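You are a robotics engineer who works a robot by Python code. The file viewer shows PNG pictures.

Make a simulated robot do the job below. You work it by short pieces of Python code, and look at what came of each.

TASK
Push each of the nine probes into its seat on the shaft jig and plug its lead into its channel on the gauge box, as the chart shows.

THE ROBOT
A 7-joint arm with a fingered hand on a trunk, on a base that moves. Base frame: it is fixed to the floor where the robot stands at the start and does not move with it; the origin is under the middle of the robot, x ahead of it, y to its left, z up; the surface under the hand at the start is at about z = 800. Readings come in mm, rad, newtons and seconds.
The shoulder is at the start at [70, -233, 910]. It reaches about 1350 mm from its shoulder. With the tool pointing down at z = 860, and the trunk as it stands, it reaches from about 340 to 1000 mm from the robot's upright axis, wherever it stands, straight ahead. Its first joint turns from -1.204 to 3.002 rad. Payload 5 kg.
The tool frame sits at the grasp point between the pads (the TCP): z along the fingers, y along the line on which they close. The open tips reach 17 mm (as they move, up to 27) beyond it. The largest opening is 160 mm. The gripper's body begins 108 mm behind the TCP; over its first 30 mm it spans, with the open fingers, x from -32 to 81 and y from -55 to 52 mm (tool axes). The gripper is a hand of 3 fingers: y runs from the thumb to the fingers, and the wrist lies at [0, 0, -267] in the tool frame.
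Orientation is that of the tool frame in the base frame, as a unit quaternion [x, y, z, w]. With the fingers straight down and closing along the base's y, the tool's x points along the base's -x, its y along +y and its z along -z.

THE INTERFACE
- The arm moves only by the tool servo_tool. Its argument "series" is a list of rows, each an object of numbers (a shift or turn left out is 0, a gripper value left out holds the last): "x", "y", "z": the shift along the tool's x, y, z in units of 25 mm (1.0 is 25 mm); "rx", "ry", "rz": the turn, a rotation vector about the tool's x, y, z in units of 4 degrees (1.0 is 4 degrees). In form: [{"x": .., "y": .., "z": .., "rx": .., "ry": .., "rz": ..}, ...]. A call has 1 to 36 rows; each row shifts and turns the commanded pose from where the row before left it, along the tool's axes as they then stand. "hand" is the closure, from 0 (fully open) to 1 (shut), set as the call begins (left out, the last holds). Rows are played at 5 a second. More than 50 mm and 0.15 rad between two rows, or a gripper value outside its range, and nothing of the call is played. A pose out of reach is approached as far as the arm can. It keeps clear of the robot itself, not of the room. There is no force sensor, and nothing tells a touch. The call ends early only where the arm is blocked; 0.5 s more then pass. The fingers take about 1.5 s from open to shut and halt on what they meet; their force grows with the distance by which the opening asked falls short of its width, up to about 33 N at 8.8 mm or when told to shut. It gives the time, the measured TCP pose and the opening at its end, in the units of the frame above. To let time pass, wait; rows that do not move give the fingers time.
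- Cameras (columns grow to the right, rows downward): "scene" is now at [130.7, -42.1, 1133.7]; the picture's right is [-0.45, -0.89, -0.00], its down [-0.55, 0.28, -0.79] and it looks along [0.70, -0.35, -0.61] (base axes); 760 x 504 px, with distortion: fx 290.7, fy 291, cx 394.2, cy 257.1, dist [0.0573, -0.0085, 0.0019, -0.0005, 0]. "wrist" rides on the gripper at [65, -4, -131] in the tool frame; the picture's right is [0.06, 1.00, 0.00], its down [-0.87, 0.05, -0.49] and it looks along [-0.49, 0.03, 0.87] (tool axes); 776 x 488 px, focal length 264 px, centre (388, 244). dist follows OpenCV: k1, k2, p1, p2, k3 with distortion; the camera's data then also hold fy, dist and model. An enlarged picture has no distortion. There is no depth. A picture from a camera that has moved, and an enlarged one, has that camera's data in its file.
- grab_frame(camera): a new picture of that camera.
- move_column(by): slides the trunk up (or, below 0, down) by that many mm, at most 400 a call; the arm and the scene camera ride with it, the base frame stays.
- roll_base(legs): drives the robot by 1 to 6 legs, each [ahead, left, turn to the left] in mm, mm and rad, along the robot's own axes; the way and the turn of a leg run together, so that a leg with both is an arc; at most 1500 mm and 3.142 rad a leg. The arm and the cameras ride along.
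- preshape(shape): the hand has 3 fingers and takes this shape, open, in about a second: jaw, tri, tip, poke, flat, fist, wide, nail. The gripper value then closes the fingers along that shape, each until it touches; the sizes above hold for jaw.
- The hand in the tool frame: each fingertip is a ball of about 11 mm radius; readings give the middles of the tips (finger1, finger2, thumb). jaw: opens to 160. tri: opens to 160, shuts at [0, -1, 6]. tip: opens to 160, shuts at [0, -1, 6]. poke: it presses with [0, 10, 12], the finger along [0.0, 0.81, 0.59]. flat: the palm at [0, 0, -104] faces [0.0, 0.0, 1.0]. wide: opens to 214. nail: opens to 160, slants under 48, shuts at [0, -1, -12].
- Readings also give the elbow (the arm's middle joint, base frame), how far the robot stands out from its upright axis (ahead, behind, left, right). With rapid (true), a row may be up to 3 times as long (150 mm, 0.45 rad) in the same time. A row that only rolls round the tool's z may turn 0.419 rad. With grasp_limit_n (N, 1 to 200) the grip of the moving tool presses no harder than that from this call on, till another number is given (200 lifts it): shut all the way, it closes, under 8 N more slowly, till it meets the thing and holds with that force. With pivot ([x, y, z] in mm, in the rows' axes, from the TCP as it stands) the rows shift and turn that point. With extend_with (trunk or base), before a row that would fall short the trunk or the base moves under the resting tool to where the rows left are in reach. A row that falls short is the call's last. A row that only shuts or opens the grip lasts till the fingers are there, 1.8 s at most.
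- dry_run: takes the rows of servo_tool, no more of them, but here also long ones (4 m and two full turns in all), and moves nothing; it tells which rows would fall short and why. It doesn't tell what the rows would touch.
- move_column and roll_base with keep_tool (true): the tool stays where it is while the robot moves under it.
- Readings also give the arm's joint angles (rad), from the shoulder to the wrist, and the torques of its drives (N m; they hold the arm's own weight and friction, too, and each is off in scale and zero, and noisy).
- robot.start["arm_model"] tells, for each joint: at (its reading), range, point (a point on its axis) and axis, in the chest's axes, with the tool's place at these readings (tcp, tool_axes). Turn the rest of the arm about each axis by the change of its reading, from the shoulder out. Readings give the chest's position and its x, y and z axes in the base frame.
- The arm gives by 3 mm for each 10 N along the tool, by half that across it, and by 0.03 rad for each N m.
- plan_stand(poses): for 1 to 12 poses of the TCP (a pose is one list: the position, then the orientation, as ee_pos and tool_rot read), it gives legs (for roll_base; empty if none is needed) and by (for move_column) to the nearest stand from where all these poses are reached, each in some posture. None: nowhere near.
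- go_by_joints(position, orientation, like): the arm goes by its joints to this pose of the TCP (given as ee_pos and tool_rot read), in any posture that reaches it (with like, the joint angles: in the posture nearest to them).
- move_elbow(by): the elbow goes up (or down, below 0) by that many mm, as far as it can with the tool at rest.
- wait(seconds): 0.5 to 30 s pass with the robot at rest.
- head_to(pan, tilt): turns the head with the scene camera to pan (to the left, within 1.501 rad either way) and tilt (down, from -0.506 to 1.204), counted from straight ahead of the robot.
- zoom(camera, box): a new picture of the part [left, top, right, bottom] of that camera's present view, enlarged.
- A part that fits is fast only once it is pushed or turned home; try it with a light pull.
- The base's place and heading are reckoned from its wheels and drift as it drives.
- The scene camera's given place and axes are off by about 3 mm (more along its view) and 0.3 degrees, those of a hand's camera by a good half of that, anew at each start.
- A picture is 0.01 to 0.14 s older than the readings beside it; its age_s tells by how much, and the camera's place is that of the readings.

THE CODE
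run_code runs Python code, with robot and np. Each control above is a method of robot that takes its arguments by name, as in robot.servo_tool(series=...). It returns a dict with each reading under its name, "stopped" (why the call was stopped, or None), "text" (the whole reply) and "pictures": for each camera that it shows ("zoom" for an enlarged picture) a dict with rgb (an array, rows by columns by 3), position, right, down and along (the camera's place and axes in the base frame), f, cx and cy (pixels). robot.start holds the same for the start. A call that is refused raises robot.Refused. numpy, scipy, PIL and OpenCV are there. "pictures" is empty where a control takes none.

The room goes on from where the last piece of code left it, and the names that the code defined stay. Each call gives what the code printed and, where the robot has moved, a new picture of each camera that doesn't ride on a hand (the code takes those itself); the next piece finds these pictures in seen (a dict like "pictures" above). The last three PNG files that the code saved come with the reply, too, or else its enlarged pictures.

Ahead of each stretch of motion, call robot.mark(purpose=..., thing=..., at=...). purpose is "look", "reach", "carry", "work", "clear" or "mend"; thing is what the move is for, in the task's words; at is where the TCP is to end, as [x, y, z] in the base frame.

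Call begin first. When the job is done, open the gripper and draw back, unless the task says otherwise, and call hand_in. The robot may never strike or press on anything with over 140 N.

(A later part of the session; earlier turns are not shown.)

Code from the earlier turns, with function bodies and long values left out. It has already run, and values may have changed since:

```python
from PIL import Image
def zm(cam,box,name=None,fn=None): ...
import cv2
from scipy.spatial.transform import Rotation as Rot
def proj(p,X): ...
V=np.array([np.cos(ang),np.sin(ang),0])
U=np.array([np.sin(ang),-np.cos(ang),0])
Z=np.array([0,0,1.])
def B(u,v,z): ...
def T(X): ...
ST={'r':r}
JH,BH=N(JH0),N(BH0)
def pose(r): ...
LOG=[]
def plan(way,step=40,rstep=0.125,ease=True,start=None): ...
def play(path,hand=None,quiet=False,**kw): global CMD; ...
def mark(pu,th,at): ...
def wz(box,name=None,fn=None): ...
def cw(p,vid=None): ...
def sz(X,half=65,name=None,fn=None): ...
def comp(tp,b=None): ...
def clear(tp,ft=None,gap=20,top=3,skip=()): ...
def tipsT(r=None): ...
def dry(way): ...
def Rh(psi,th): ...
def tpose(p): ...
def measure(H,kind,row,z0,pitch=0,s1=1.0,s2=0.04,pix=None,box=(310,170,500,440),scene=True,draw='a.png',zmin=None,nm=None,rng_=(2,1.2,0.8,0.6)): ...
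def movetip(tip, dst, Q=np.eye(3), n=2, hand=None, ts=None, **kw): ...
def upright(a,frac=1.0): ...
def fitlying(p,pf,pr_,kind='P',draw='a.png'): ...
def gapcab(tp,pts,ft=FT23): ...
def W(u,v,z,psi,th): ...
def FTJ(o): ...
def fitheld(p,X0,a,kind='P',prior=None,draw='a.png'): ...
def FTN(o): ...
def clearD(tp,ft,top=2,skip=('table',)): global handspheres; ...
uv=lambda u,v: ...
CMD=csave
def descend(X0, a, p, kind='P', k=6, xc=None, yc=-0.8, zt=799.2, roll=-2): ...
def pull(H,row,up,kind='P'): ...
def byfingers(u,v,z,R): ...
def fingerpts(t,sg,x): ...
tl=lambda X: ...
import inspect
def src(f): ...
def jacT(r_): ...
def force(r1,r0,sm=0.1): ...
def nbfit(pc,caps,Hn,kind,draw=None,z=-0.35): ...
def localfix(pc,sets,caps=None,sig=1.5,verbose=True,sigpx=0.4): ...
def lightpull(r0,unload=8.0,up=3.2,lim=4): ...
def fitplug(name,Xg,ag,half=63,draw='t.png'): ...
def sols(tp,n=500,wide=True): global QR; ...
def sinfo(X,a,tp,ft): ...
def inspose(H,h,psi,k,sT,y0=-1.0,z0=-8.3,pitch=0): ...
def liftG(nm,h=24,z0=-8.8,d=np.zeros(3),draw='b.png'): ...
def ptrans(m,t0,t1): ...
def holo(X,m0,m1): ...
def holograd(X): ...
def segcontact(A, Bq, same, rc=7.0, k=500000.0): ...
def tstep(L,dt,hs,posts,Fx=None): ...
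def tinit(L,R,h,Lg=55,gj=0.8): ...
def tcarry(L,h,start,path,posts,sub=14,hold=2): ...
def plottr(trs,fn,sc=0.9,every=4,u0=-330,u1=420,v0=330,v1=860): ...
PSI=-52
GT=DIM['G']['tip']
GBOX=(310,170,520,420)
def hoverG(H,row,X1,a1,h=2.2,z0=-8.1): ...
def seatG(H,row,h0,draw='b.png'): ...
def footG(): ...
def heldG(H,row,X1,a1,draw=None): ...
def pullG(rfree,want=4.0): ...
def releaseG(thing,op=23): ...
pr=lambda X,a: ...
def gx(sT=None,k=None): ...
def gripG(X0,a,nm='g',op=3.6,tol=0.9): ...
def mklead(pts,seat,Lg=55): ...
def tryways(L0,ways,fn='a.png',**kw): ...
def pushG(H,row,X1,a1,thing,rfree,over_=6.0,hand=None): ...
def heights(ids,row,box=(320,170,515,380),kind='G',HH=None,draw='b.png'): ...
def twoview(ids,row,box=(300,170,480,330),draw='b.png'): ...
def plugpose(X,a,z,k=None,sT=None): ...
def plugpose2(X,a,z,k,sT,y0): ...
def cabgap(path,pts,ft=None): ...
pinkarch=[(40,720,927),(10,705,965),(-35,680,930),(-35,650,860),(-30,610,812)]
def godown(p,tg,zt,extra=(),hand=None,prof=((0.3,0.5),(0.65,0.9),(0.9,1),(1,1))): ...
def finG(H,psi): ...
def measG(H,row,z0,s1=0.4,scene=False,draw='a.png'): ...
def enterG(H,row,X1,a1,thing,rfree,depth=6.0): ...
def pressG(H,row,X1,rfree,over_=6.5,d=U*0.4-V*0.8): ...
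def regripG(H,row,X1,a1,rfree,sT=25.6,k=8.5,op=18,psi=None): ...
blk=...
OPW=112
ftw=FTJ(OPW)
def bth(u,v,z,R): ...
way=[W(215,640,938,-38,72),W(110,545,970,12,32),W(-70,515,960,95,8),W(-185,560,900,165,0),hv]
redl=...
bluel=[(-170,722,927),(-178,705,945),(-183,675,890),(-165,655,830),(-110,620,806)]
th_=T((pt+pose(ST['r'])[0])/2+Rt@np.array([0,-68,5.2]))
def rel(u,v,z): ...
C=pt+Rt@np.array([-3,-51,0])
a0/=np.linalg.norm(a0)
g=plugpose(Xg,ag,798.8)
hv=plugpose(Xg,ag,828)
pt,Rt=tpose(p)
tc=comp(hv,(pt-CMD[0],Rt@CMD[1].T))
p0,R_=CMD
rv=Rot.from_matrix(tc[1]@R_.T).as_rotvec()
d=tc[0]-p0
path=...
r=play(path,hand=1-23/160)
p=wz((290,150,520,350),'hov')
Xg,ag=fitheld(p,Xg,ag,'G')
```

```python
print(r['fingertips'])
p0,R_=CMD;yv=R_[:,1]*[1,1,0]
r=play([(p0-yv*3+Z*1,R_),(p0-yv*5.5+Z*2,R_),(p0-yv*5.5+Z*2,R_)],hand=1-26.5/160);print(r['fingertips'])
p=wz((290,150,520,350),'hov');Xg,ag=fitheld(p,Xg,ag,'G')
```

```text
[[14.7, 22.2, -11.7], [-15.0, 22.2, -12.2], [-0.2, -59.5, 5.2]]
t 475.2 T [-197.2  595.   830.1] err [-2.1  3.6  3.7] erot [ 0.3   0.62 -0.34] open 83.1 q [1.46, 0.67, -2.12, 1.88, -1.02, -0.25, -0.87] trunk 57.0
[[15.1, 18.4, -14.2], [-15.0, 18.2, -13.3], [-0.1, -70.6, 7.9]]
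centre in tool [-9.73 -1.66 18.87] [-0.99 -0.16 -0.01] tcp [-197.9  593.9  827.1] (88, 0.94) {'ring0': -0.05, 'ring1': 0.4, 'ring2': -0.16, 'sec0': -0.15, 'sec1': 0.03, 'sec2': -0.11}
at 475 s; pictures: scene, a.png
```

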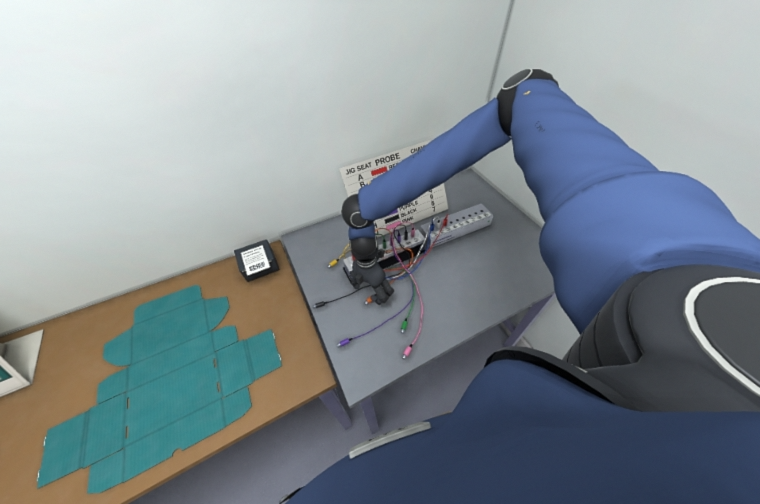

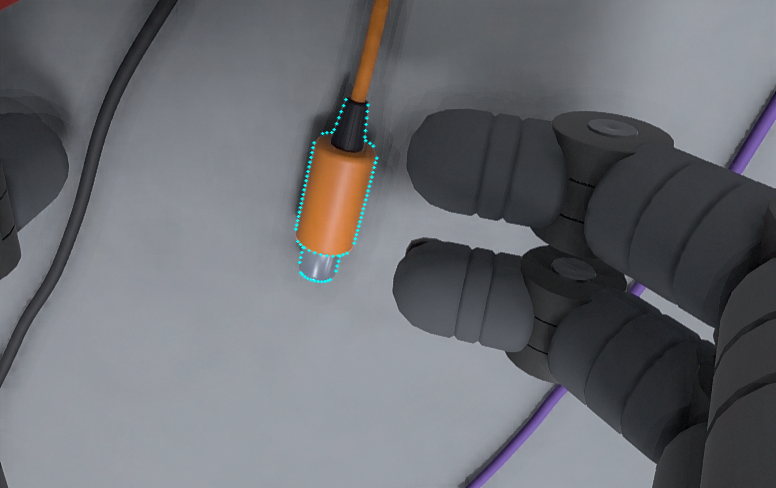

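```python
print(r['text'])
pw=robot.grab_frame(camera='wrist')['pictures']['wrist'];Image.fromarray(cv2.resize(np.clip((pw['rgb']/255.)**0.65*270,0,255).astype(np.uint8),None,fx=1.6,fy=1.6)).save('a.png')
sp=sz(B(-200,630,850),63);Image.fromarray(cv2.resize(np.clip((sp['rgb']/255.)**0.7*270,0,255).astype(np.uint8),None,fx=1.6,fy=1.6,interpolation=cv2.INTER_CUBIC)).save('b.png')
for l in LOG[:0]: pass
for i,l in enumerate(LOG):
    if 45<l[2]['clock']<58: print(i,l[2]['clock'],l[2]['opening'],l[2]['fingertips'])
```

```text
clock: 475.2
ee_pos: [626.6, -17.1, 830.1]
tool_rot: [0.743, -0.669, -0.011, 0.012]
opening: 83.1
shape: nail
fingertips: [[15.1, 18.4, -14.2], [-15.0, 18.2, -13.3], [-0.1, -70.6, 7.9]]
joint angles: [1.463, 0.672, -2.122, 1.88, -1.025, -0.246, -0.869]
joint torques: [39.08, 0.16, 14.23, 1.53, -0.08, 0.27, -0.19]
elbow: [421.1, -298.1, 1420.0]
joints allow a turn about the tool's z of: [4.014, -2.269]
trunk travel left (down, up): [-883.0, 57.0]
robot x, y, heading: [120.8, 409.5, -0.354]
stands out: [726.0, 280.0, 280.0, 660.0]
chest position: [124.7, 400.1, 1492.0]
chest axes: [[0.938, -0.3466, -0.0044], [0.3466, 0.938, 0.004], [0.0028, -0.0053, 1.0]]
head pan, tilt: [-0.499, 0.902]
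14 47.1 79.4 [[15.1, 50.5, 6.0], [-14.5, 50.3, 6.0], [0.0, -52.4, 5.4]]
15 49.7 60.8 [[14.7, 32.7, -9.7], [-15.0, 33.2, -9.7], [-0.3, -49.0, 3.9]]
16 52.3 79.7 [[14.9, 51.1, 6.3], [-14.5, 49.3, 6.3], [-0.4, -51.9, 4.7]]
17 55.5 21.2 [[15.1, 19.7, 7.6], [-14.5, 20.8, 7.1], [-0.2, -25.8, 5.1]]
18 56.9 16.6 [[15.2, 18.9, 6.2], [-15.2, 17.4, 5.6], [0.5, -19.9, 4.7]]
at 478 s; pictures: a.png, b.png
```

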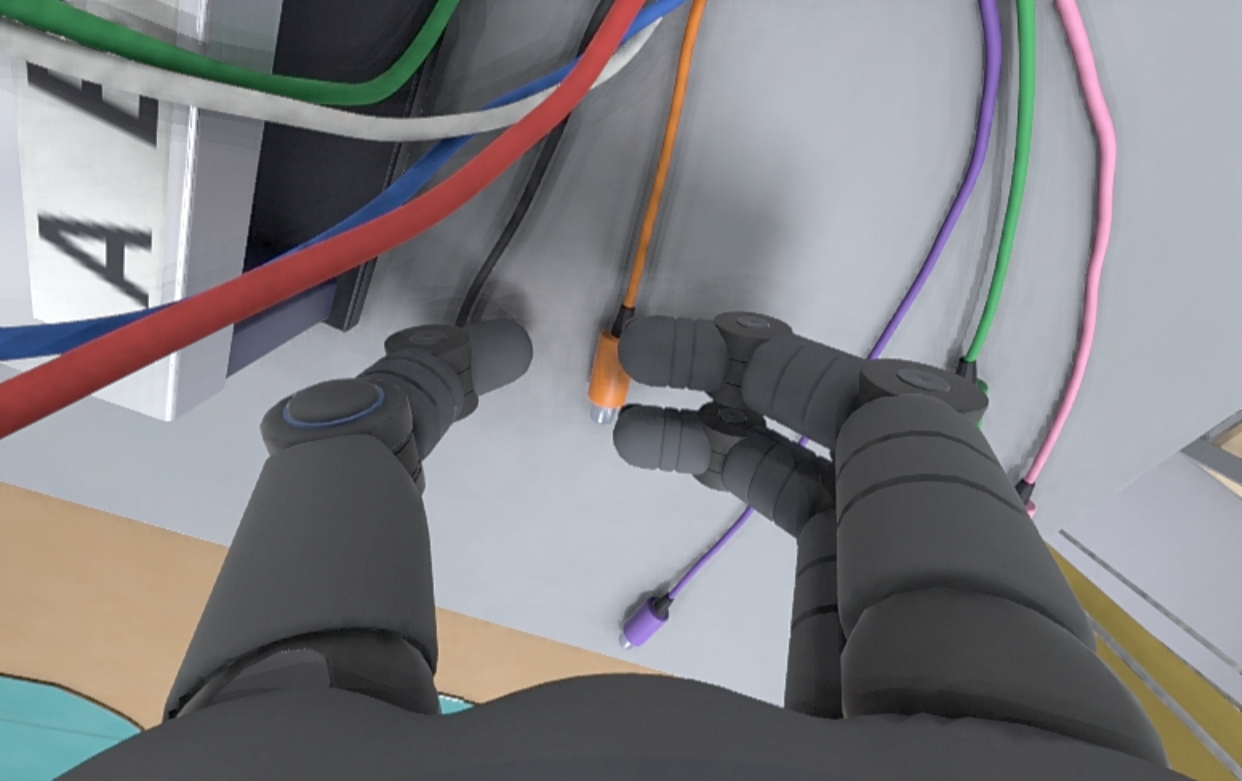

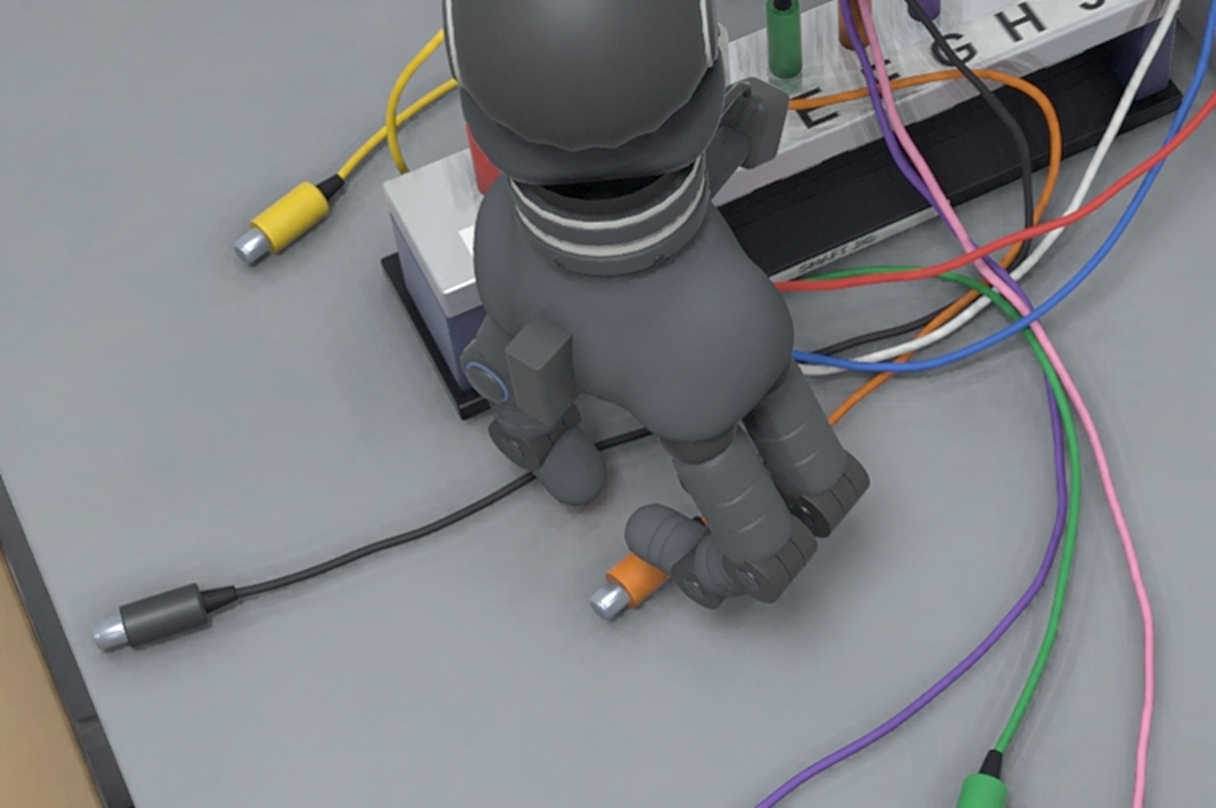

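```python
mark('mend','reset the fingers after the thumb halted',CMD[0])
p0,R_=CMD
r=play([(p0+Z*3,R_),(p0+Z*6,R_),(p0+Z*6,R_),(p0+Z*6,R_)],hand=1-90/160);print(r['fingertips'])
```

```text
t 479.2 T [-196.4  593.6  834. ] err [-1.3  2.2  1.6] erot [ 0.3   0.62 -0.34] open 90.6 q [1.47, 0.68, -2.12, 1.89, -1.03, -0.24, -0.87] trunk 57.0
[[14.8, 55.0, 4.9], [-15.6, 55.4, 6.2], [1.2, -58.2, 5.4]]
at 479 s; pictures: scene
```

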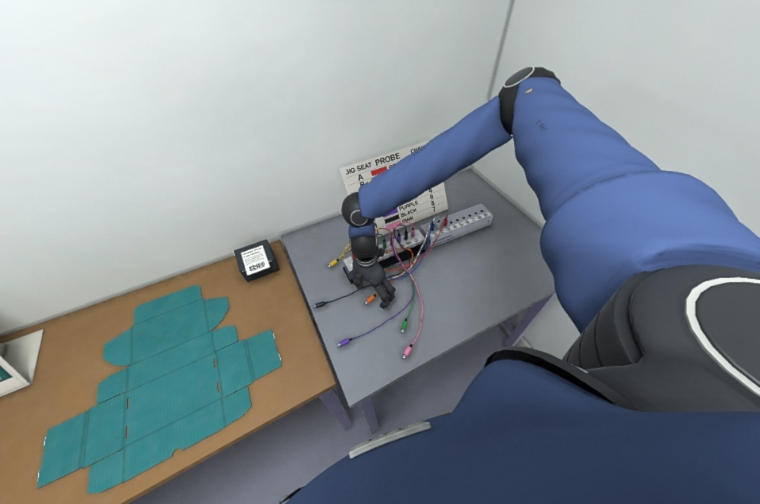

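```python
mark('reach','plug of the orange lead',g[0])
p0,R_=CMD
r=play([(p0,R_),(p0-Z*1,R_),(p0-Z*3,R_),(p0-Z*5,R_)],hand=1-23/160);print(r['fingertips'])
p=wz((290,150,520,350),'hov');Xg,ag=fitheld(p,Xg,ag,'G')
```

```text
t 481.7 T [-196.4  595.7  829.6] err [-1.3  4.3  2.2] erot [ 0.3   0.62 -0.34] open 22.4 q [1.46, 0.67, -2.12, 1.88, -1.03, -0.24, -0.87] trunk 57.0
[[14.7, 22.8, -12.2], [-15.2, 22.0, -12.3], [-0.6, -22.4, -13.2]]
centre in tool [-10.87  -1.88  21.37] [-0.99 -0.16 -0.01] tcp [-197.5  593.7  829.7] (89, 0.99) {'ring0': -0.08, 'ring1': 0.15, 'ring2': 0.03, 'sec0': -0.09, 'sec1': 0.11, 'sec2': -0.03}
at 482 s; pictures: scene, a.png
```

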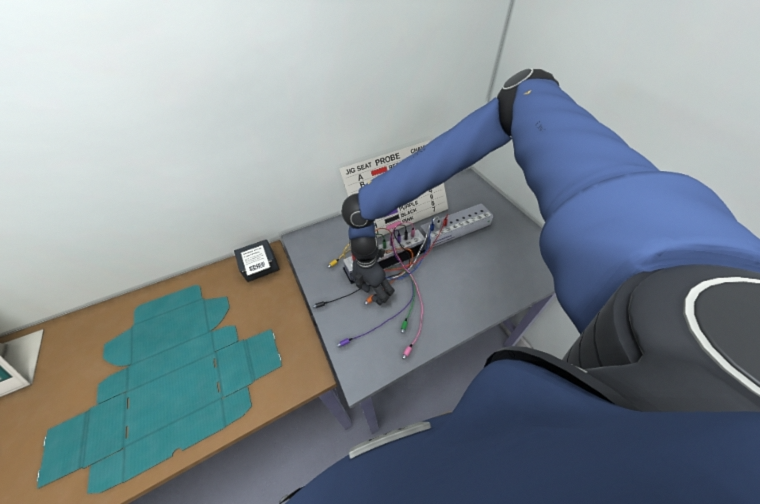

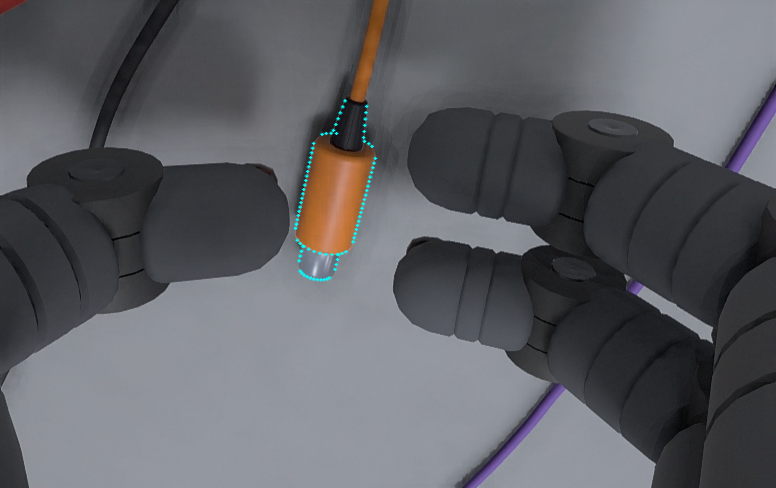

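```python
SK=9.5;STT=25.3
r=descend(Xg,ag,p,'G',k=SK,xc=gx()[0],yc=gx()[1],zt=799.1)
Xg,ag=gripG(Xg,ag,'or',op=3.2)
if -0.25<ST['h'][1][1]<-0.07:
    mark('carry','plug of the orange lead to channel 4',BH[3]+Z*45);Xg,ag=liftG('or',z0=-8.5,d=U*3)
```

```text
descend [  0.1  -0.4 -30.5] [-0.2 -0.   0.2]
t 482.8 T [-197.4  594.9  798.2] err [-2.4  3.9  1.3] erot [ 0.08  0.33 -0.07] open 22.4 q [1.42, 0.65, -2.13, 1.83, -1.0, -0.26, -0.9] trunk 57.0
centre in tool [-11.44  -0.77  -8.84] [-0.99 -0.17 -0.01] tcp [-197.1  594.6  799.4] (89, 0.97) {'ring0': -0.06, 'ring1': 0.2, 'ring2': -0.04, 'sec0': -0.07, 'sec1': 0.06, 'sec2': -0.04}
t 484.3 T [-196.8  594.1  798.6] err [-1.8  3.1  2. ] erot [ 0.08  0.33 -0.07] open 7.3 q [1.42, 0.66, -2.13, 1.83, -1.0, -0.26, -0.9] trunk 57.0
[0. 0. 0.] -0.2 [[15.3, 12.9, -11.5], [-15.2, 13.9, -11.8], [-0.7, -16.3, -13.9]] [-0.2 -0.1 -0.1]
centre in tool [-11.09  -0.54  -9.28] [-0.99 -0.14 -0.01] tcp [-196.4  592.2  799. ] (53, 0.92) {'ring0': 0.02, 'ring2': -0.01, 'sec0': -0.12, 'sec1': 0.03}
s,r of tips [(42.4, 10.0), (12.3, 15.1), (22.5, 17.6)]
t 485.4 T [-195.7  594.6  822.3] err [-3.7  3.6  1.7] erot [ 0.19  0.29 -0.07] open 6.7 q [1.45, 0.67, -2.12, 1.87, -1.03, -0.25, -0.89] trunk 57.0
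[[15.3, 12.9, -11.5], [-14.5, 14.1, -11.5], [-0.7, -16.3, -13.9]]
centre in tool [-11.42  -0.67  -8.3 ] [-0.99 -0.13  0.  ] (51, 1.0) {'ring0': -0.12, 'ring1': 0.22, 'ring2': 0.07, 'sec0': -0.11, 'sec1': 0.02} px [334.  268.9]
[(42.7, 10.5), (13.3, 15.4), (23.0, 17.8)]
at 485 s; pictures: scene, a.png, b.png
```

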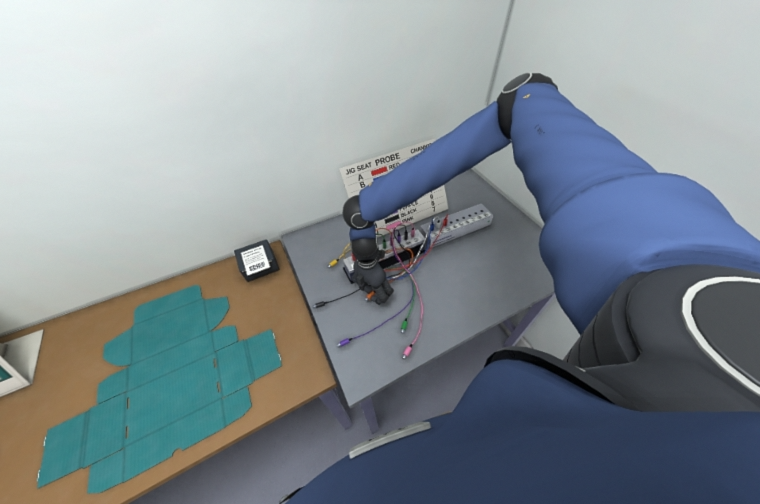

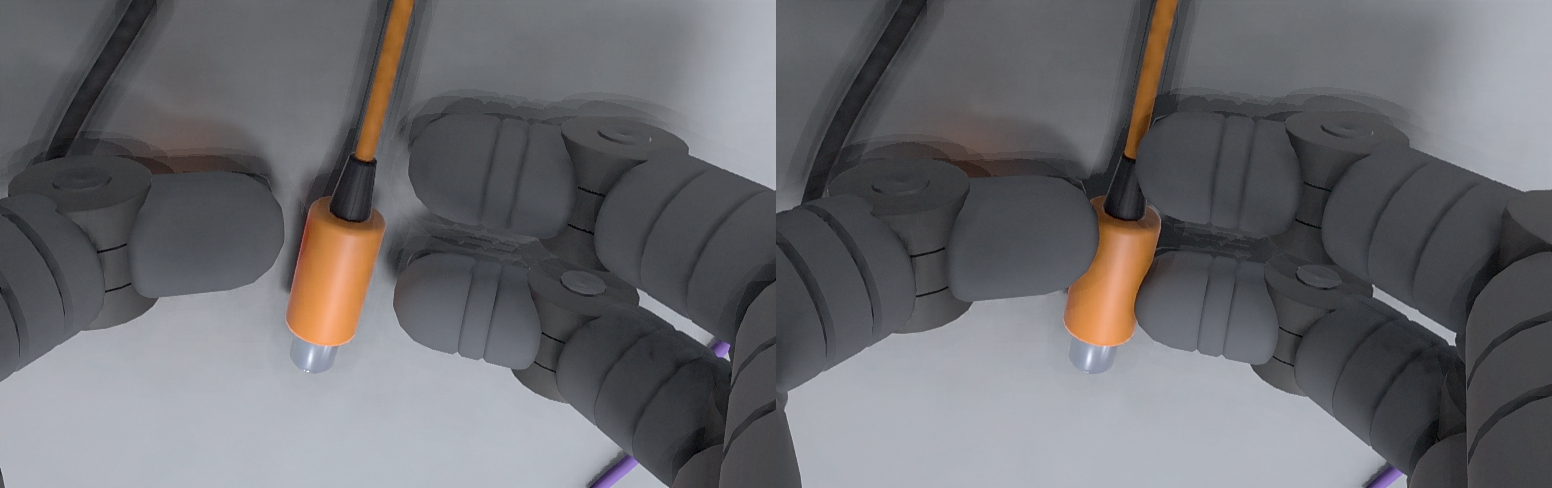

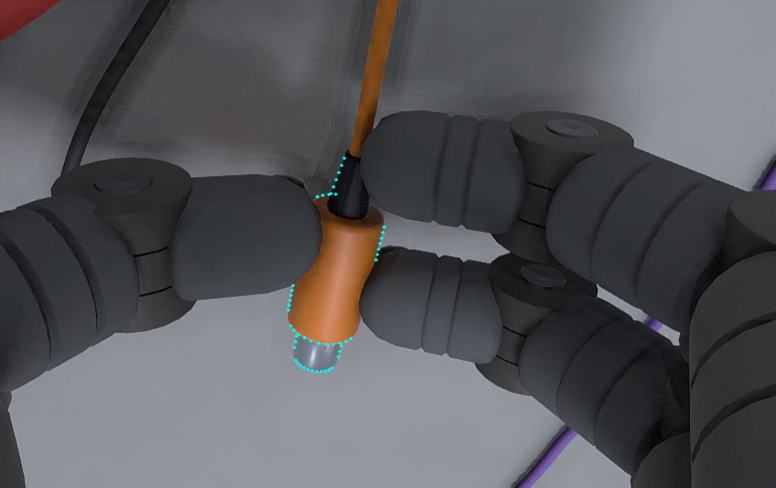

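```python
H=BH[3].copy();fin=finG(H,PSI)
w_=[W(-212,548,880,190,0),W(-235,468,955,138,0),W(-105,480,985,82,10),W(70,570,990,25,32),W(190,668,985,-26,63),W(217,714,960,-48,85)]+fin
path=plan(w_,rstep=0.146);print(len(path),dry(path[1::2]+[path[-1]]),min(clear(x,FTN(6),top=1)[0] for x in path[2:-1]))
n1=20;print(T(path[n1-1][0]))
mark('carry','plug of the orange lead to channel 4',w_[-1][0])
r=play(path[:n1])
pa=zm('scene',[320,215,480,365],'all7');Image.fromarray(cv2.resize(pa['rgb'],None,fx=1.5,fy=1.5,interpolation=cv2.INTER_CUBIC)).save('a.png')
pw=robot.grab_frame(camera='wrist')['pictures']['wrist'];Image.fromarray(np.clip((pw['rgb']/255.)**0.7*270,0,255).astype(np.uint8)).save('b.png')
```

```text
37 every row is in reach
fingertips at the last pose, as now bent (base frame): [[602.0, -466.0, 922.0], [605.0, -470.0, 893.0], [592.0, -441.0, 904.0]] (18.9, '3', 'thtip')
[ -7.66 520.8  988.82]
t 490.0 T [ -8.3 523.2 988.2] err [-0.6  2.4 -0.6] erot [ 0.13  0.34 -0.04] open 6.9 q [1.58, 1.18, -1.95, 1.94, -1.24, 0.26, 1.4] trunk 57.0
at 490 s; pictures: scene, a.png, b.png
```

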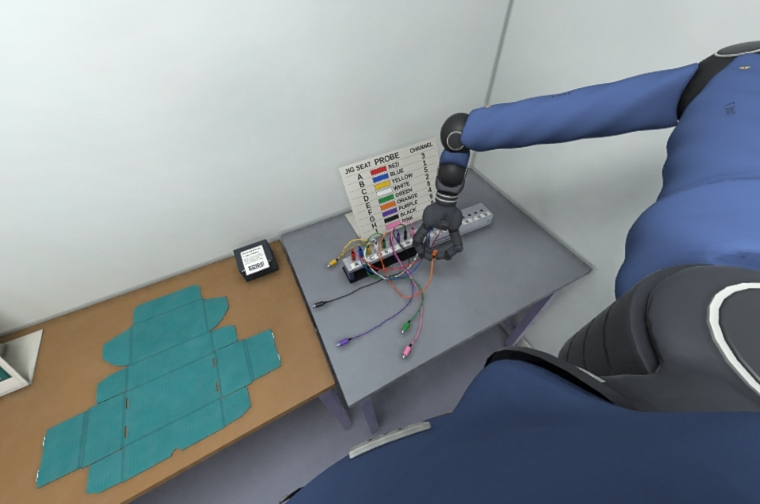

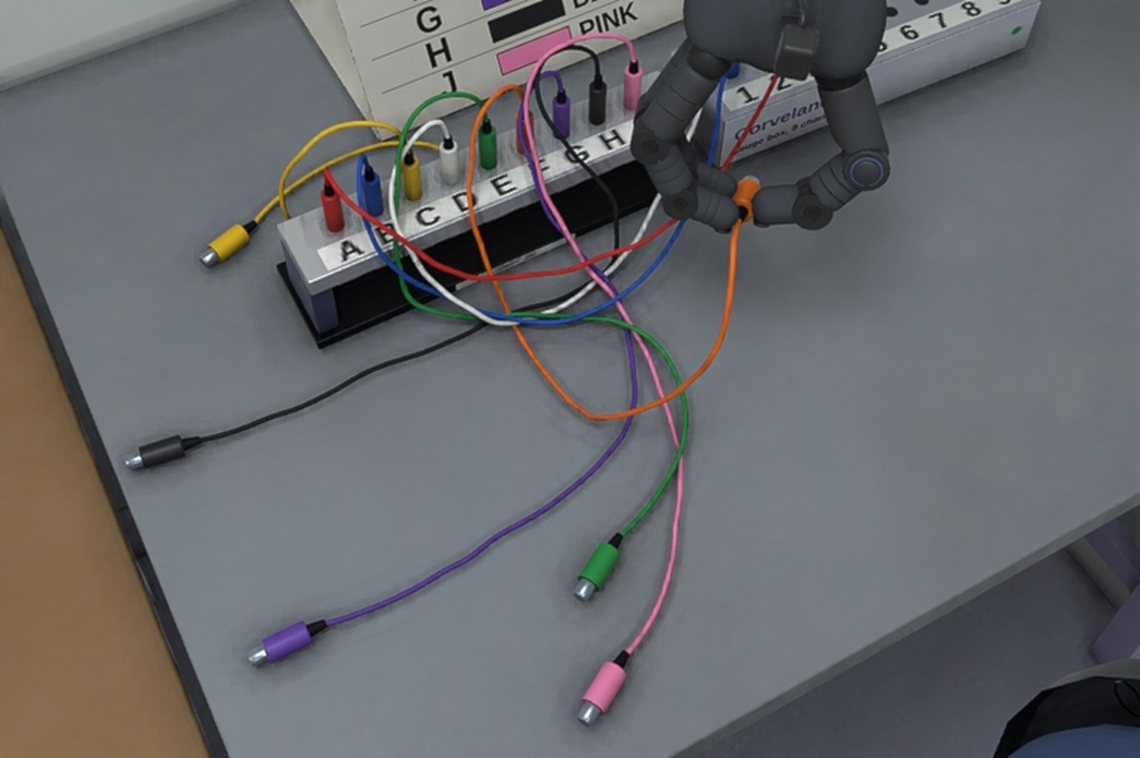

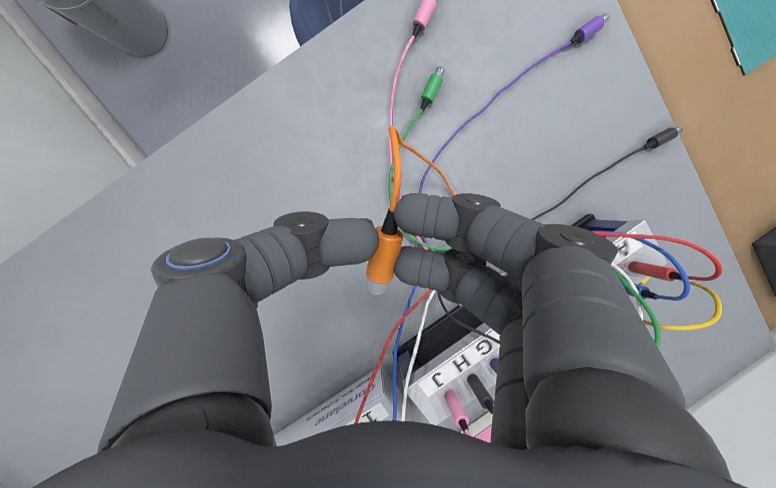

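```python
w2=[W(70,570,982,25,32),W(195,662,972,-26,63),W(221,712,950,-48,85)]+fin
path=plan(w2,rstep=0.146);print(len(path),dry(path),min(clear(x,FTN(6),top=1)[0] for x in path[2:-1]))
r=play(path);rfree=r
row=BH[3:7]
pa=zm('scene',[320,200,500,345],'all4','c.png')
X1,a1=measure(H,'G',row,-8.0,pitch=0.0,s1=0.6,s2=0.08,box=GBOX)
print(sinfo(X1,a1,ST['tp'],r['fingertips']))
```

```text
18 every row is in reach
fingertips at the last pose, as now bent (base frame): [[603.0, -466.0, 922.0], [605.0, -470.0, 893.0], [593.0, -441.0, 904.0]] (19.5, '3', 'thtip')
t 495.0 T [216.9 726.7 904.6] err [-1.6  1.1 -1.5] erot [0.15 0.33 0.02] open 6.4 q [0.3, 1.12, -1.06, 1.12, 0.69, 0.85, 2.84] trunk 57.0
holes 3 cam shift [-1.49 -0.94 -0.21] res px 0.34 rad [5.64 5.63 5.65]
holes 2 cam shift [-0.02 -0.05 -0.03] res px 0.11 rad [5.26 5.42]
(48, 0.96) tool [-25.57  -2.64  -9.34] [-0.99 -0.12 -0.1 ] tip-hole [ 0.92 -2.96  8.05] axis [ 0.06 -0.07 -1.  ] {'ring0': -0.13, 'ring2': 0.18, 'sec0': -0.13, 'sec1': 0.1}
(77, 0.83) tool [-25.39  -2.66  -9.62] [-0.99 -0.12 -0.1 ] tip-hole [ 1.11 -3.28  8.24] axis [ 0.07 -0.08 -0.99] {'ring0': -0.07, 'ring2': 0.12, 'sec0': -0.13, 'sec1': 0.09}
[(40.8, 11.5), (12.5, 15.7), (22.3, 17.8)]
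at 495 s; pictures: scene, c.png, a.png
```

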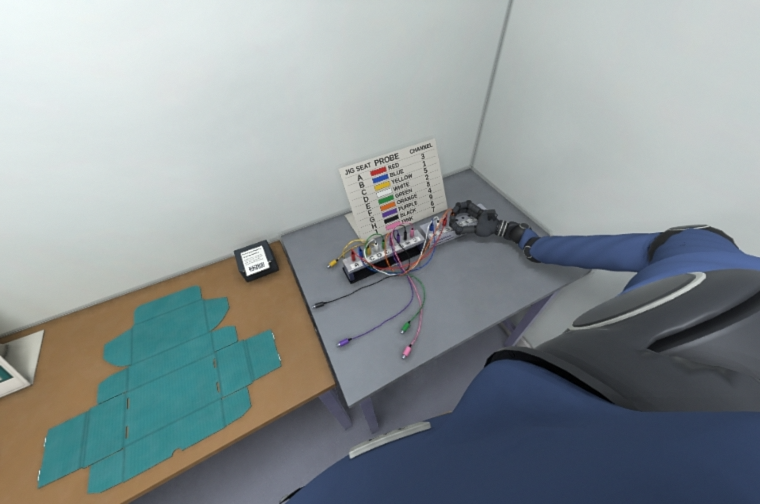

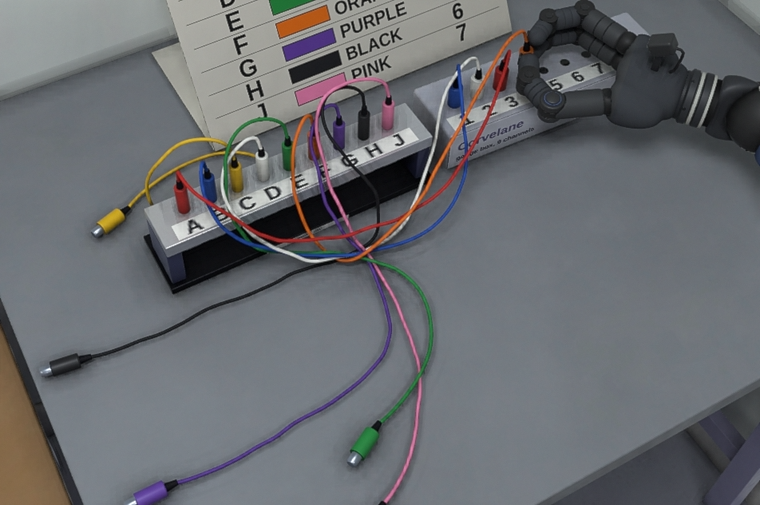

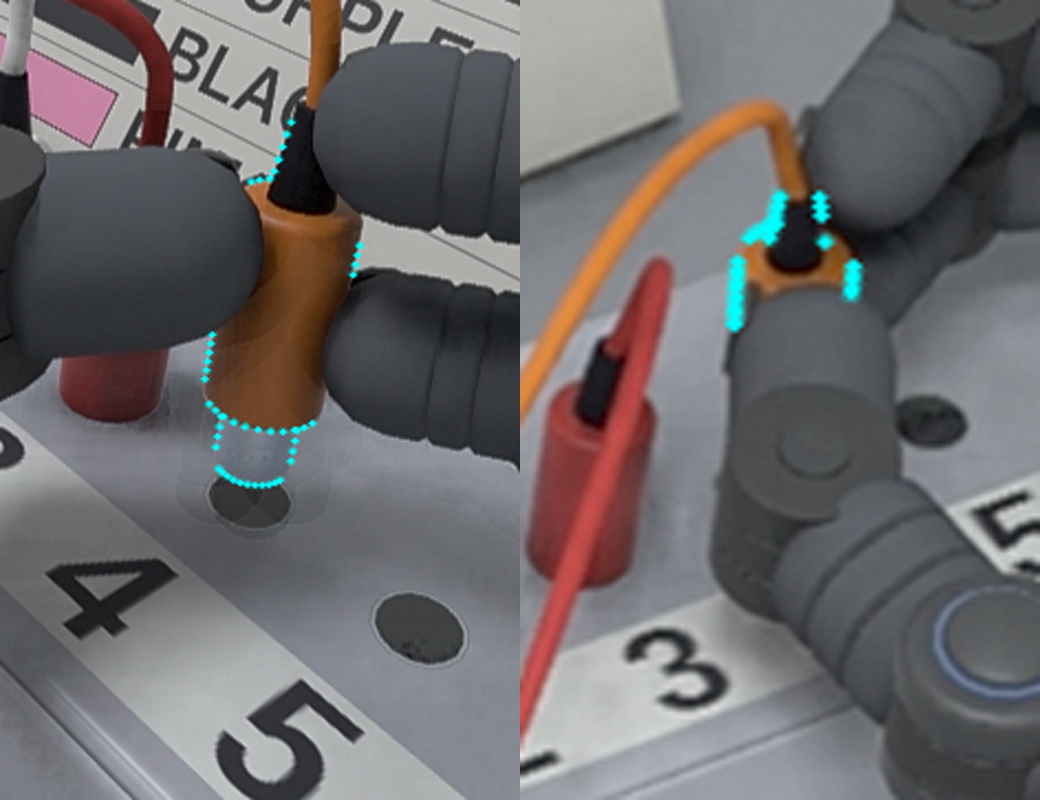

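```python
ft=r['fingertips'];pt,Rt=ST['tp'];tip=X1+a1*GT
for fr in (1,0.8,0.6,0.4,0):
    Q=upright(a1,fr)
    out=[]
    for dep in (0,4,7,10.4):
        tp=(H-Z*dep+Q@(pt-tip),Q@Rt);out.append(clearD(tp,ft,top=1)[0])
    print(fr,out,clear(tp,ft,top=4))
```

```text
1 [(4.7, 'box', 'f2p'), (0.7, 'box', 'f2p'), (-2.3, 'box', 'f2p'), (-5.7, 'box', 'f2p')] [(-6.4, 'box', 'f2p'), (3.4, 'table', 'wrist'), (7.3, '3', 'thtip'), (33.0, '2', 'thk1')]
0.8 [(6.4, 'box', 'f2p'), (2.4, 'box', 'f2p'), (-0.6, 'box', 'f2p'), (-4.0, 'box', 'f2p')] [(-4.7, 'box', 'f2p'), (6.6, '3', 'thtip'), (8.8, 'table', 'wrist'), (32.4, '2', 'thk1')]
0.6 [(6.4, '3', 'thtip'), (4.1, 'box', 'f2p'), (1.1, 'box', 'f2p'), (-2.3, 'box', 'f2p')] [(-2.9, 'box', 'f2p'), (5.9, '3', 'thtip'), (14.1, 'table', 'wrist'), (31.8, '2', 'thk1')]
0.4 [(5.8, '3', 'thtip'), (5.2, '3', 'thtip'), (2.7, 'box', 'f2p'), (-0.7, 'box', 'f2p')] [(-1.1, 'box', 'f2p'), (5.2, '3', 'thtip'), (19.4, 'table', 'wrist'), (31.1, '2', 'thk1')]
0 [(4.5, '3', 'thtip'), (3.9, '3', 'thtip'), (3.9, '3', 'thtip'), (1.7, 'box', 'f2tip')] [(1.7, 'box', 'f2tip'), (3.9, '3', 'thtip'), (28.3, 'table', 'pack'), (29.8, '2', 'thk1')]
at 495 s; pictures: none, as the robot has not moved
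```

```python
Rlevel=CMD[1].copy()
r=movetip(tip,H+Z*2.2,upright(a1,0.72),n=2);rfree=r
row=BH[4:7]
X1,a1=measure(H,'G',row,-8.0,pitch=-0.1,s1=0.6,s2=0.05,box=GBOX);print(sinfo(X1,a1,ST['tp'],r['fingertips']),clearD(ST['tp'],r['fingertips']))
```

```text
t 495.9 T [217.2 729.  900.4] err [-2.   2.1 -0.3] erot [ 0.09  0.26 -0.03] open 6.4 q [0.25, 1.04, -0.94, 1.05, 0.71, 0.94, 2.85] trunk 57.0
holes 2 cam shift [0.18 0.31 1.69] res px 0.14 rad [5.44 5.45]
holes 2 cam shift [ 0.05 -0.03 -0.  ] res px 0.08 rad [5.4  5.37]
(47, 0.94) tool [-25.57  -2.6   -9.42] [-0.99 -0.12 -0.11] tip-hole [0.67 2.49 3.38] axis [ 0.02 -0.02 -1.  ] {'ring0': -0.1, 'ring2': 0.06, 'sec0': -0.13, 'sec1': 0.02}
(78, 0.9) tool [-25.26  -2.6   -9.79] [-0.99 -0.12 -0.11] tip-hole [0.84 2.18 3.65] axis [ 0.02 -0.02 -1.  ] {'ring0': -0.11, 'ring2': 0.04, 'sec0': -0.15, 'sec1': 0.02}
[(40.7, 11.3), (12.4, 15.6), (22.2, 17.8)] [(7.2, '3', 'thtip'), (8.0, 'box', 'palm')]
at 496 s; pictures: scene, a.png
```

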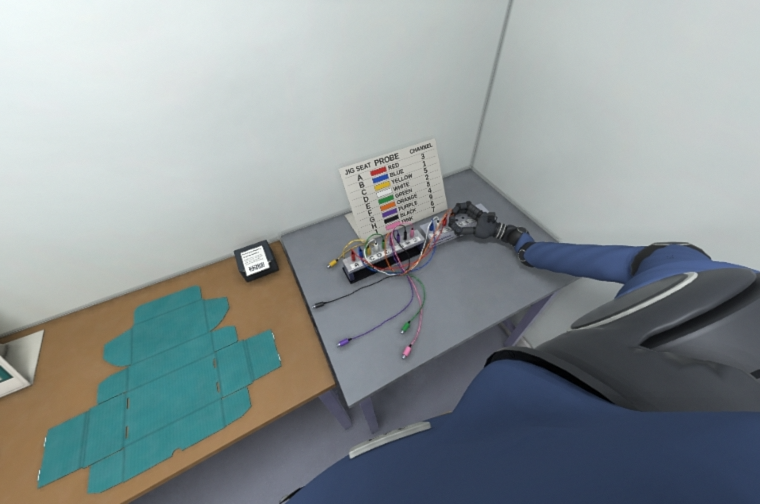

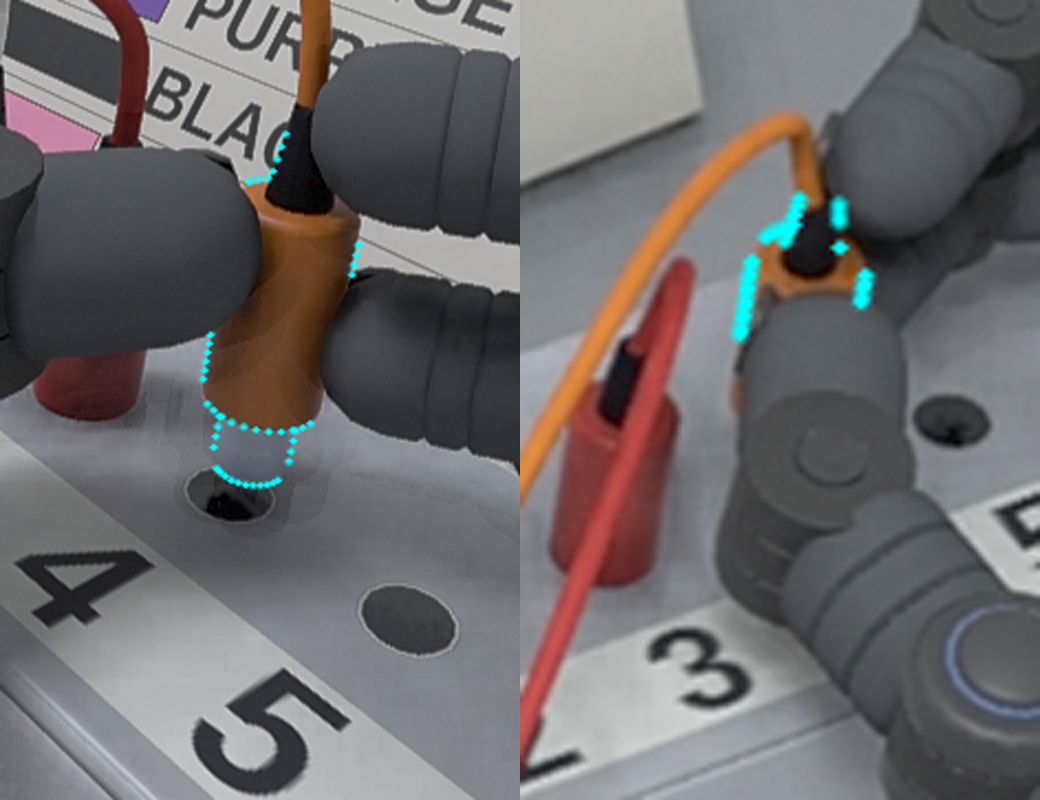

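```python
tip=X1+a1*GT;r=movetip(tip,H+Z*2.0,n=1);rfree=r
X1,a1=measure(H,'G',row,-8.0,pitch=-0.11,s1=0.6,s2=0.05,box=GBOX,draw=None)
X1,a1=enterG(H,row,X1,a1,'push plug of the orange lead into channel 4',rfree,depth=6.0)
```

```text
t 496.5 T [217.  726.9 899.9] err [-1.4  2.2  0.8] erot [ 0.09  0.44 -0.  ] open 6.4 q [0.22, 1.04, -0.89, 1.06, 0.66, 0.95, 2.82] trunk 57.0
holes 2 cam shift [-0.68  1.2   1.34] res px 0.11 rad [5.45 5.44]
holes 2 cam shift [-0.04  0.03 -0.03] res px 0.1 rad [5.38 5.33]
(47, 0.89) tool [-25.52  -2.61  -9.55] [-0.99 -0.11 -0.12] tip-hole [-0.96 -0.17  2.36] axis [ 0.03 -0.03 -1.  ] {'ring0': -0.09, 'ring2': 0.06, 'sec0': -0.07, 'sec1': -0.02}
(79, 0.84) tool [-25.34  -2.6   -9.75] [-0.99 -0.11 -0.11] tip-hole [-0.88 -0.29  2.52] axis [ 0.03 -0.02 -1.  ] {'ring0': -0.13, 'ring2': 0.06, 'sec0': -0.09, 'sec1': -0.03}
t 497.4 T [218.3 727.1 893. ] err [-0.9  2.1  2.4] erot [ 0.27  0.27 -0.1 ] open 6.3 q [0.21, 1.02, -0.85, 1.04, 0.61, 0.97, 2.78] trunk 57.0
[-1.   0.3 -4.7] [[14.6, 10.9, -12.7], [-14.5, 14.1, -11.5], [-0.7, -16.3, -13.9]]
holes 2 cam shift [-1.58 -0.23  1.18] res px 0.18 rad [5.5  5.45]
gap [-0.13  0.07  6.63] axis [ 0.02 -0.01 -1.  ] (36, 0.81) tool [-25.3  -2.4  -9.4] [-0.99 -0.11 -0.09] [(40.6, 11.3), (12.3, 15.6), (22.4, 17.8)] [(3.1, 'box', 'f2p'), (6.7, '3', 'thtip')]
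at 497 s; pictures: scene, b.png
```

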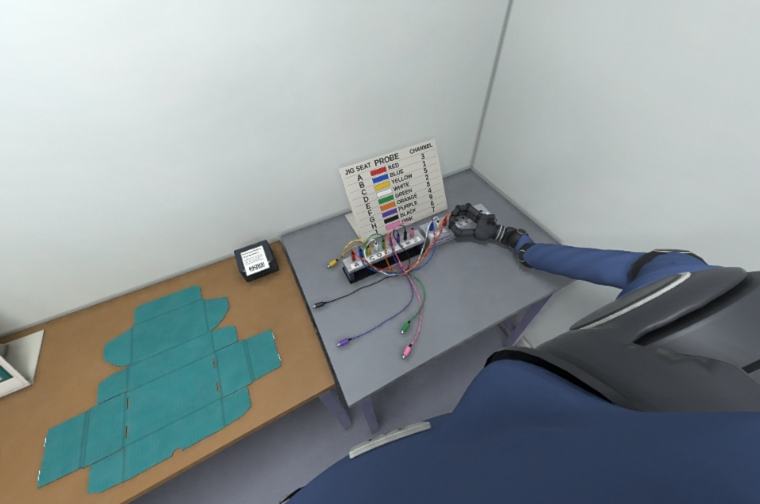

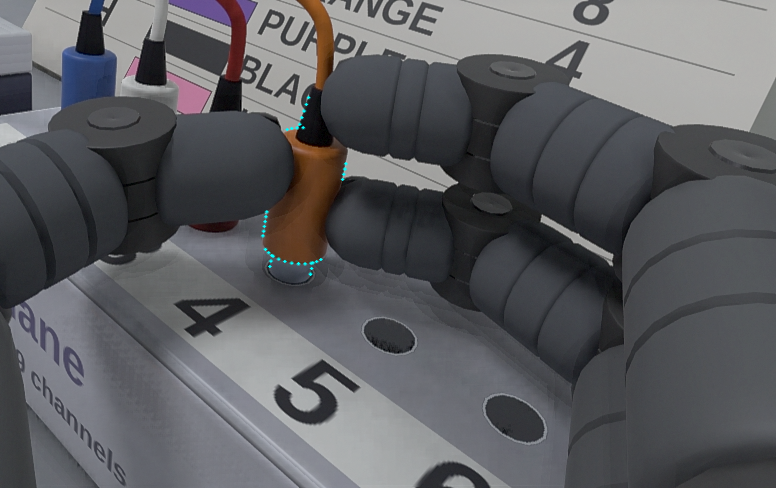

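```python
pin_=X1-a1*17;Q=Rlevel@CMD[1].T;dst=np.r_[H[:2],pin_[2]-3.2]
r=movetip(pin_,dst,Q,n=3);print(force(r,rfree)[0],r['fingertips'])
X1,a1=heldG(H,row,X1-Z*2,a1,'b.png')
```

```text
t 498.4 T [217.3 728.2 888.8] err [-2.   2.9  2. ] erot [ 0.27  0.31 -0.23] open 5.4 q [0.19, 1.07, -0.83, 1.11, 0.48, 0.92, 2.68] trunk 57.0
[ 0.1 -0.8 -8.2] [[14.9, 11.5, -12.3], [-14.5, 14.1, -11.5], [-0.2, -15.8, -13.0]]
holes 2 cam shift [-1.61  0.16  1.18] res px 0.15 rad [5.49 5.46]
gap [-0.17 -0.01  5.53] axis [ 0.02  0.   -1.  ] (37, 0.7) tool [-23.7  -2.3  -8.9] [-0.99 -0.11 -0.02] [(39.7, 10.4), (10.8, 15.6), (21.8, 16.5)] [(4.7, '3', 'thtip'), (5.6, 'box', 'f2tip')]
at 499 s; pictures: scene, b.png
```

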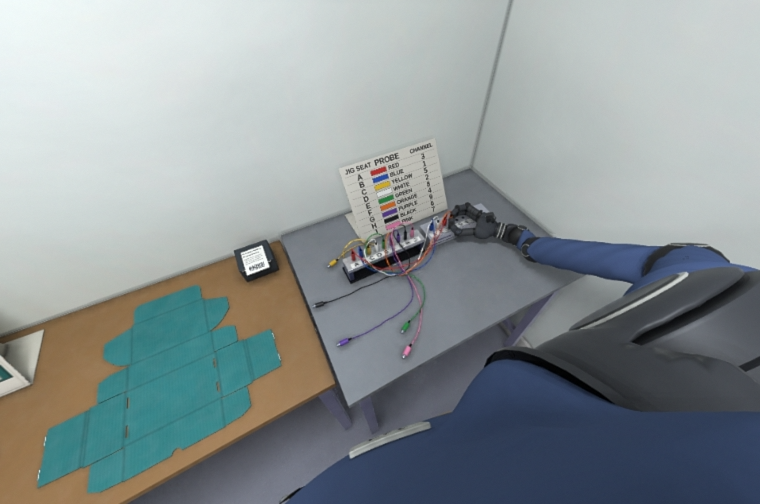

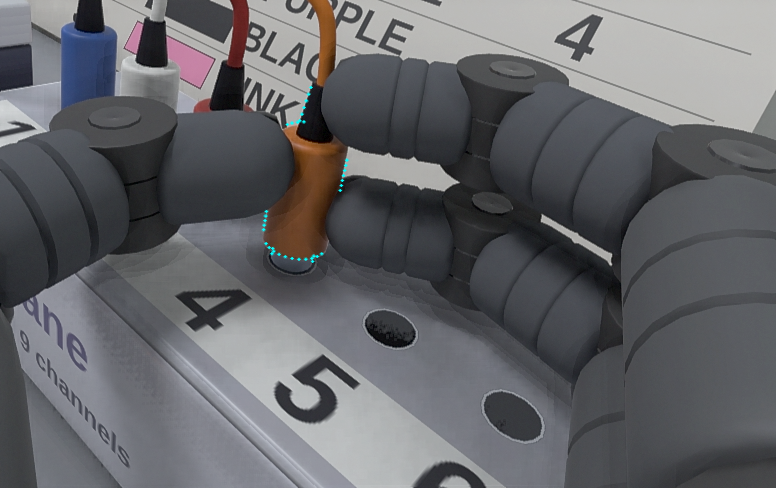

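```python
X1,a1,r0=regripG(H,row,X1,a1,rfree,sT=26.6,op=17)
assert X1[2]-H[2]<6.5 and np.linalg.norm(a1[:2])<0.09
```

```text
regrip [1.3 0.4 5.5] [ 0.6 -1.1  0.2]
t 499.9 T [219.4 728.8 892.6] err [-1.1  3.1  0.3] erot [-0.07  0.52 -0.34] open 15.6 q [0.2, 1.08, -0.83, 1.12, 0.48, 0.91, 2.66] trunk 57.0
holes 2 cam shift [-2.11 -0.32  0.43] res px 0.06 rad [5.54 5.57]
gap [-0.25  0.06  5.16] axis [ 0.02 -0.01 -1.  ] (64, 0.81) tool [-26.   -5.2  -8.6] [-0.99 -0.14 -0.02] [(43.8, 16.8), (13.8, 22.7), (23.1, 19.5)] [(4.1, '3', 'thtip'), (8.1, 'box', 'f2tip')]
at 500 s; pictures: scene, b.png
```

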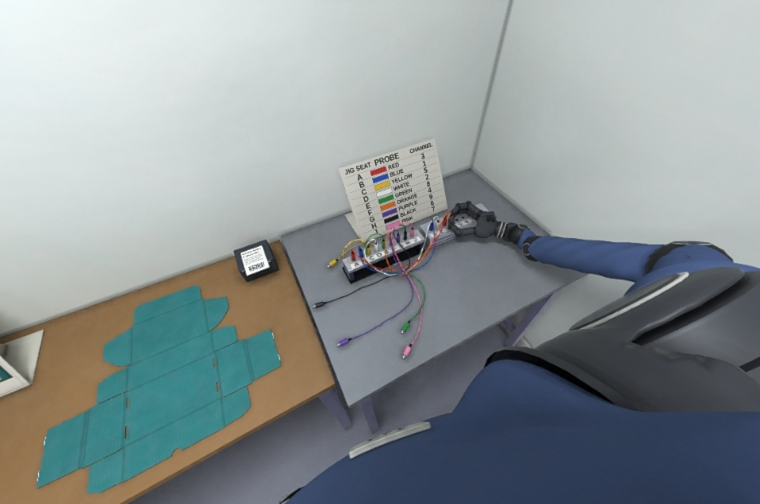

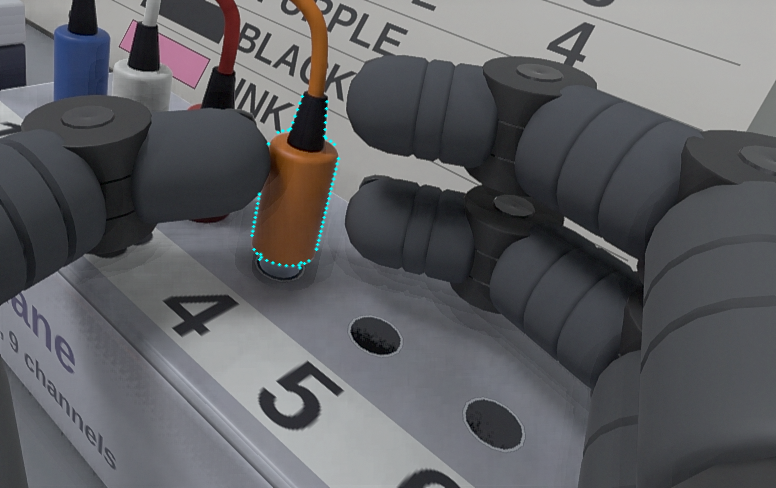

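```python
X1,a1=pressG(H,row,X1,r0,over_=7.8,d=U*0.4-V*0.8)
```

```text
t 502.0 T [218.9 727.7 883.7] err [-2.1  2.7  4.8] erot [ 0.11  0.53 -0.25] open 4.0 q [0.2, 1.06, -0.83, 1.09, 0.47, 0.93, 2.66] trunk 57.0
[ -1.1   4.  -13.2] [[15.3, 11.5, -11.9], [-15.4, 12.5, -12.0], [0.1, -16.9, -12.7]]
holes 2 cam shift [-2.38  0.82 -0.55] res px 0.4 rad [5.6 5.6]
gap [-0.14 -0.07  1.74] axis [ 0.04  0.03 -1.  ] (29, 0.93) tool [-21.1  -3.9  -7.3] [-1.   -0.09 -0.  ] [(37.6, 12.9), (7.2, 16.5), (19.9, 15.9)] [(-1.3, 'box', 'f2tip'), (6.1, '3', 'thtip')]
at 502 s; pictures: scene, b.png, a.png
```

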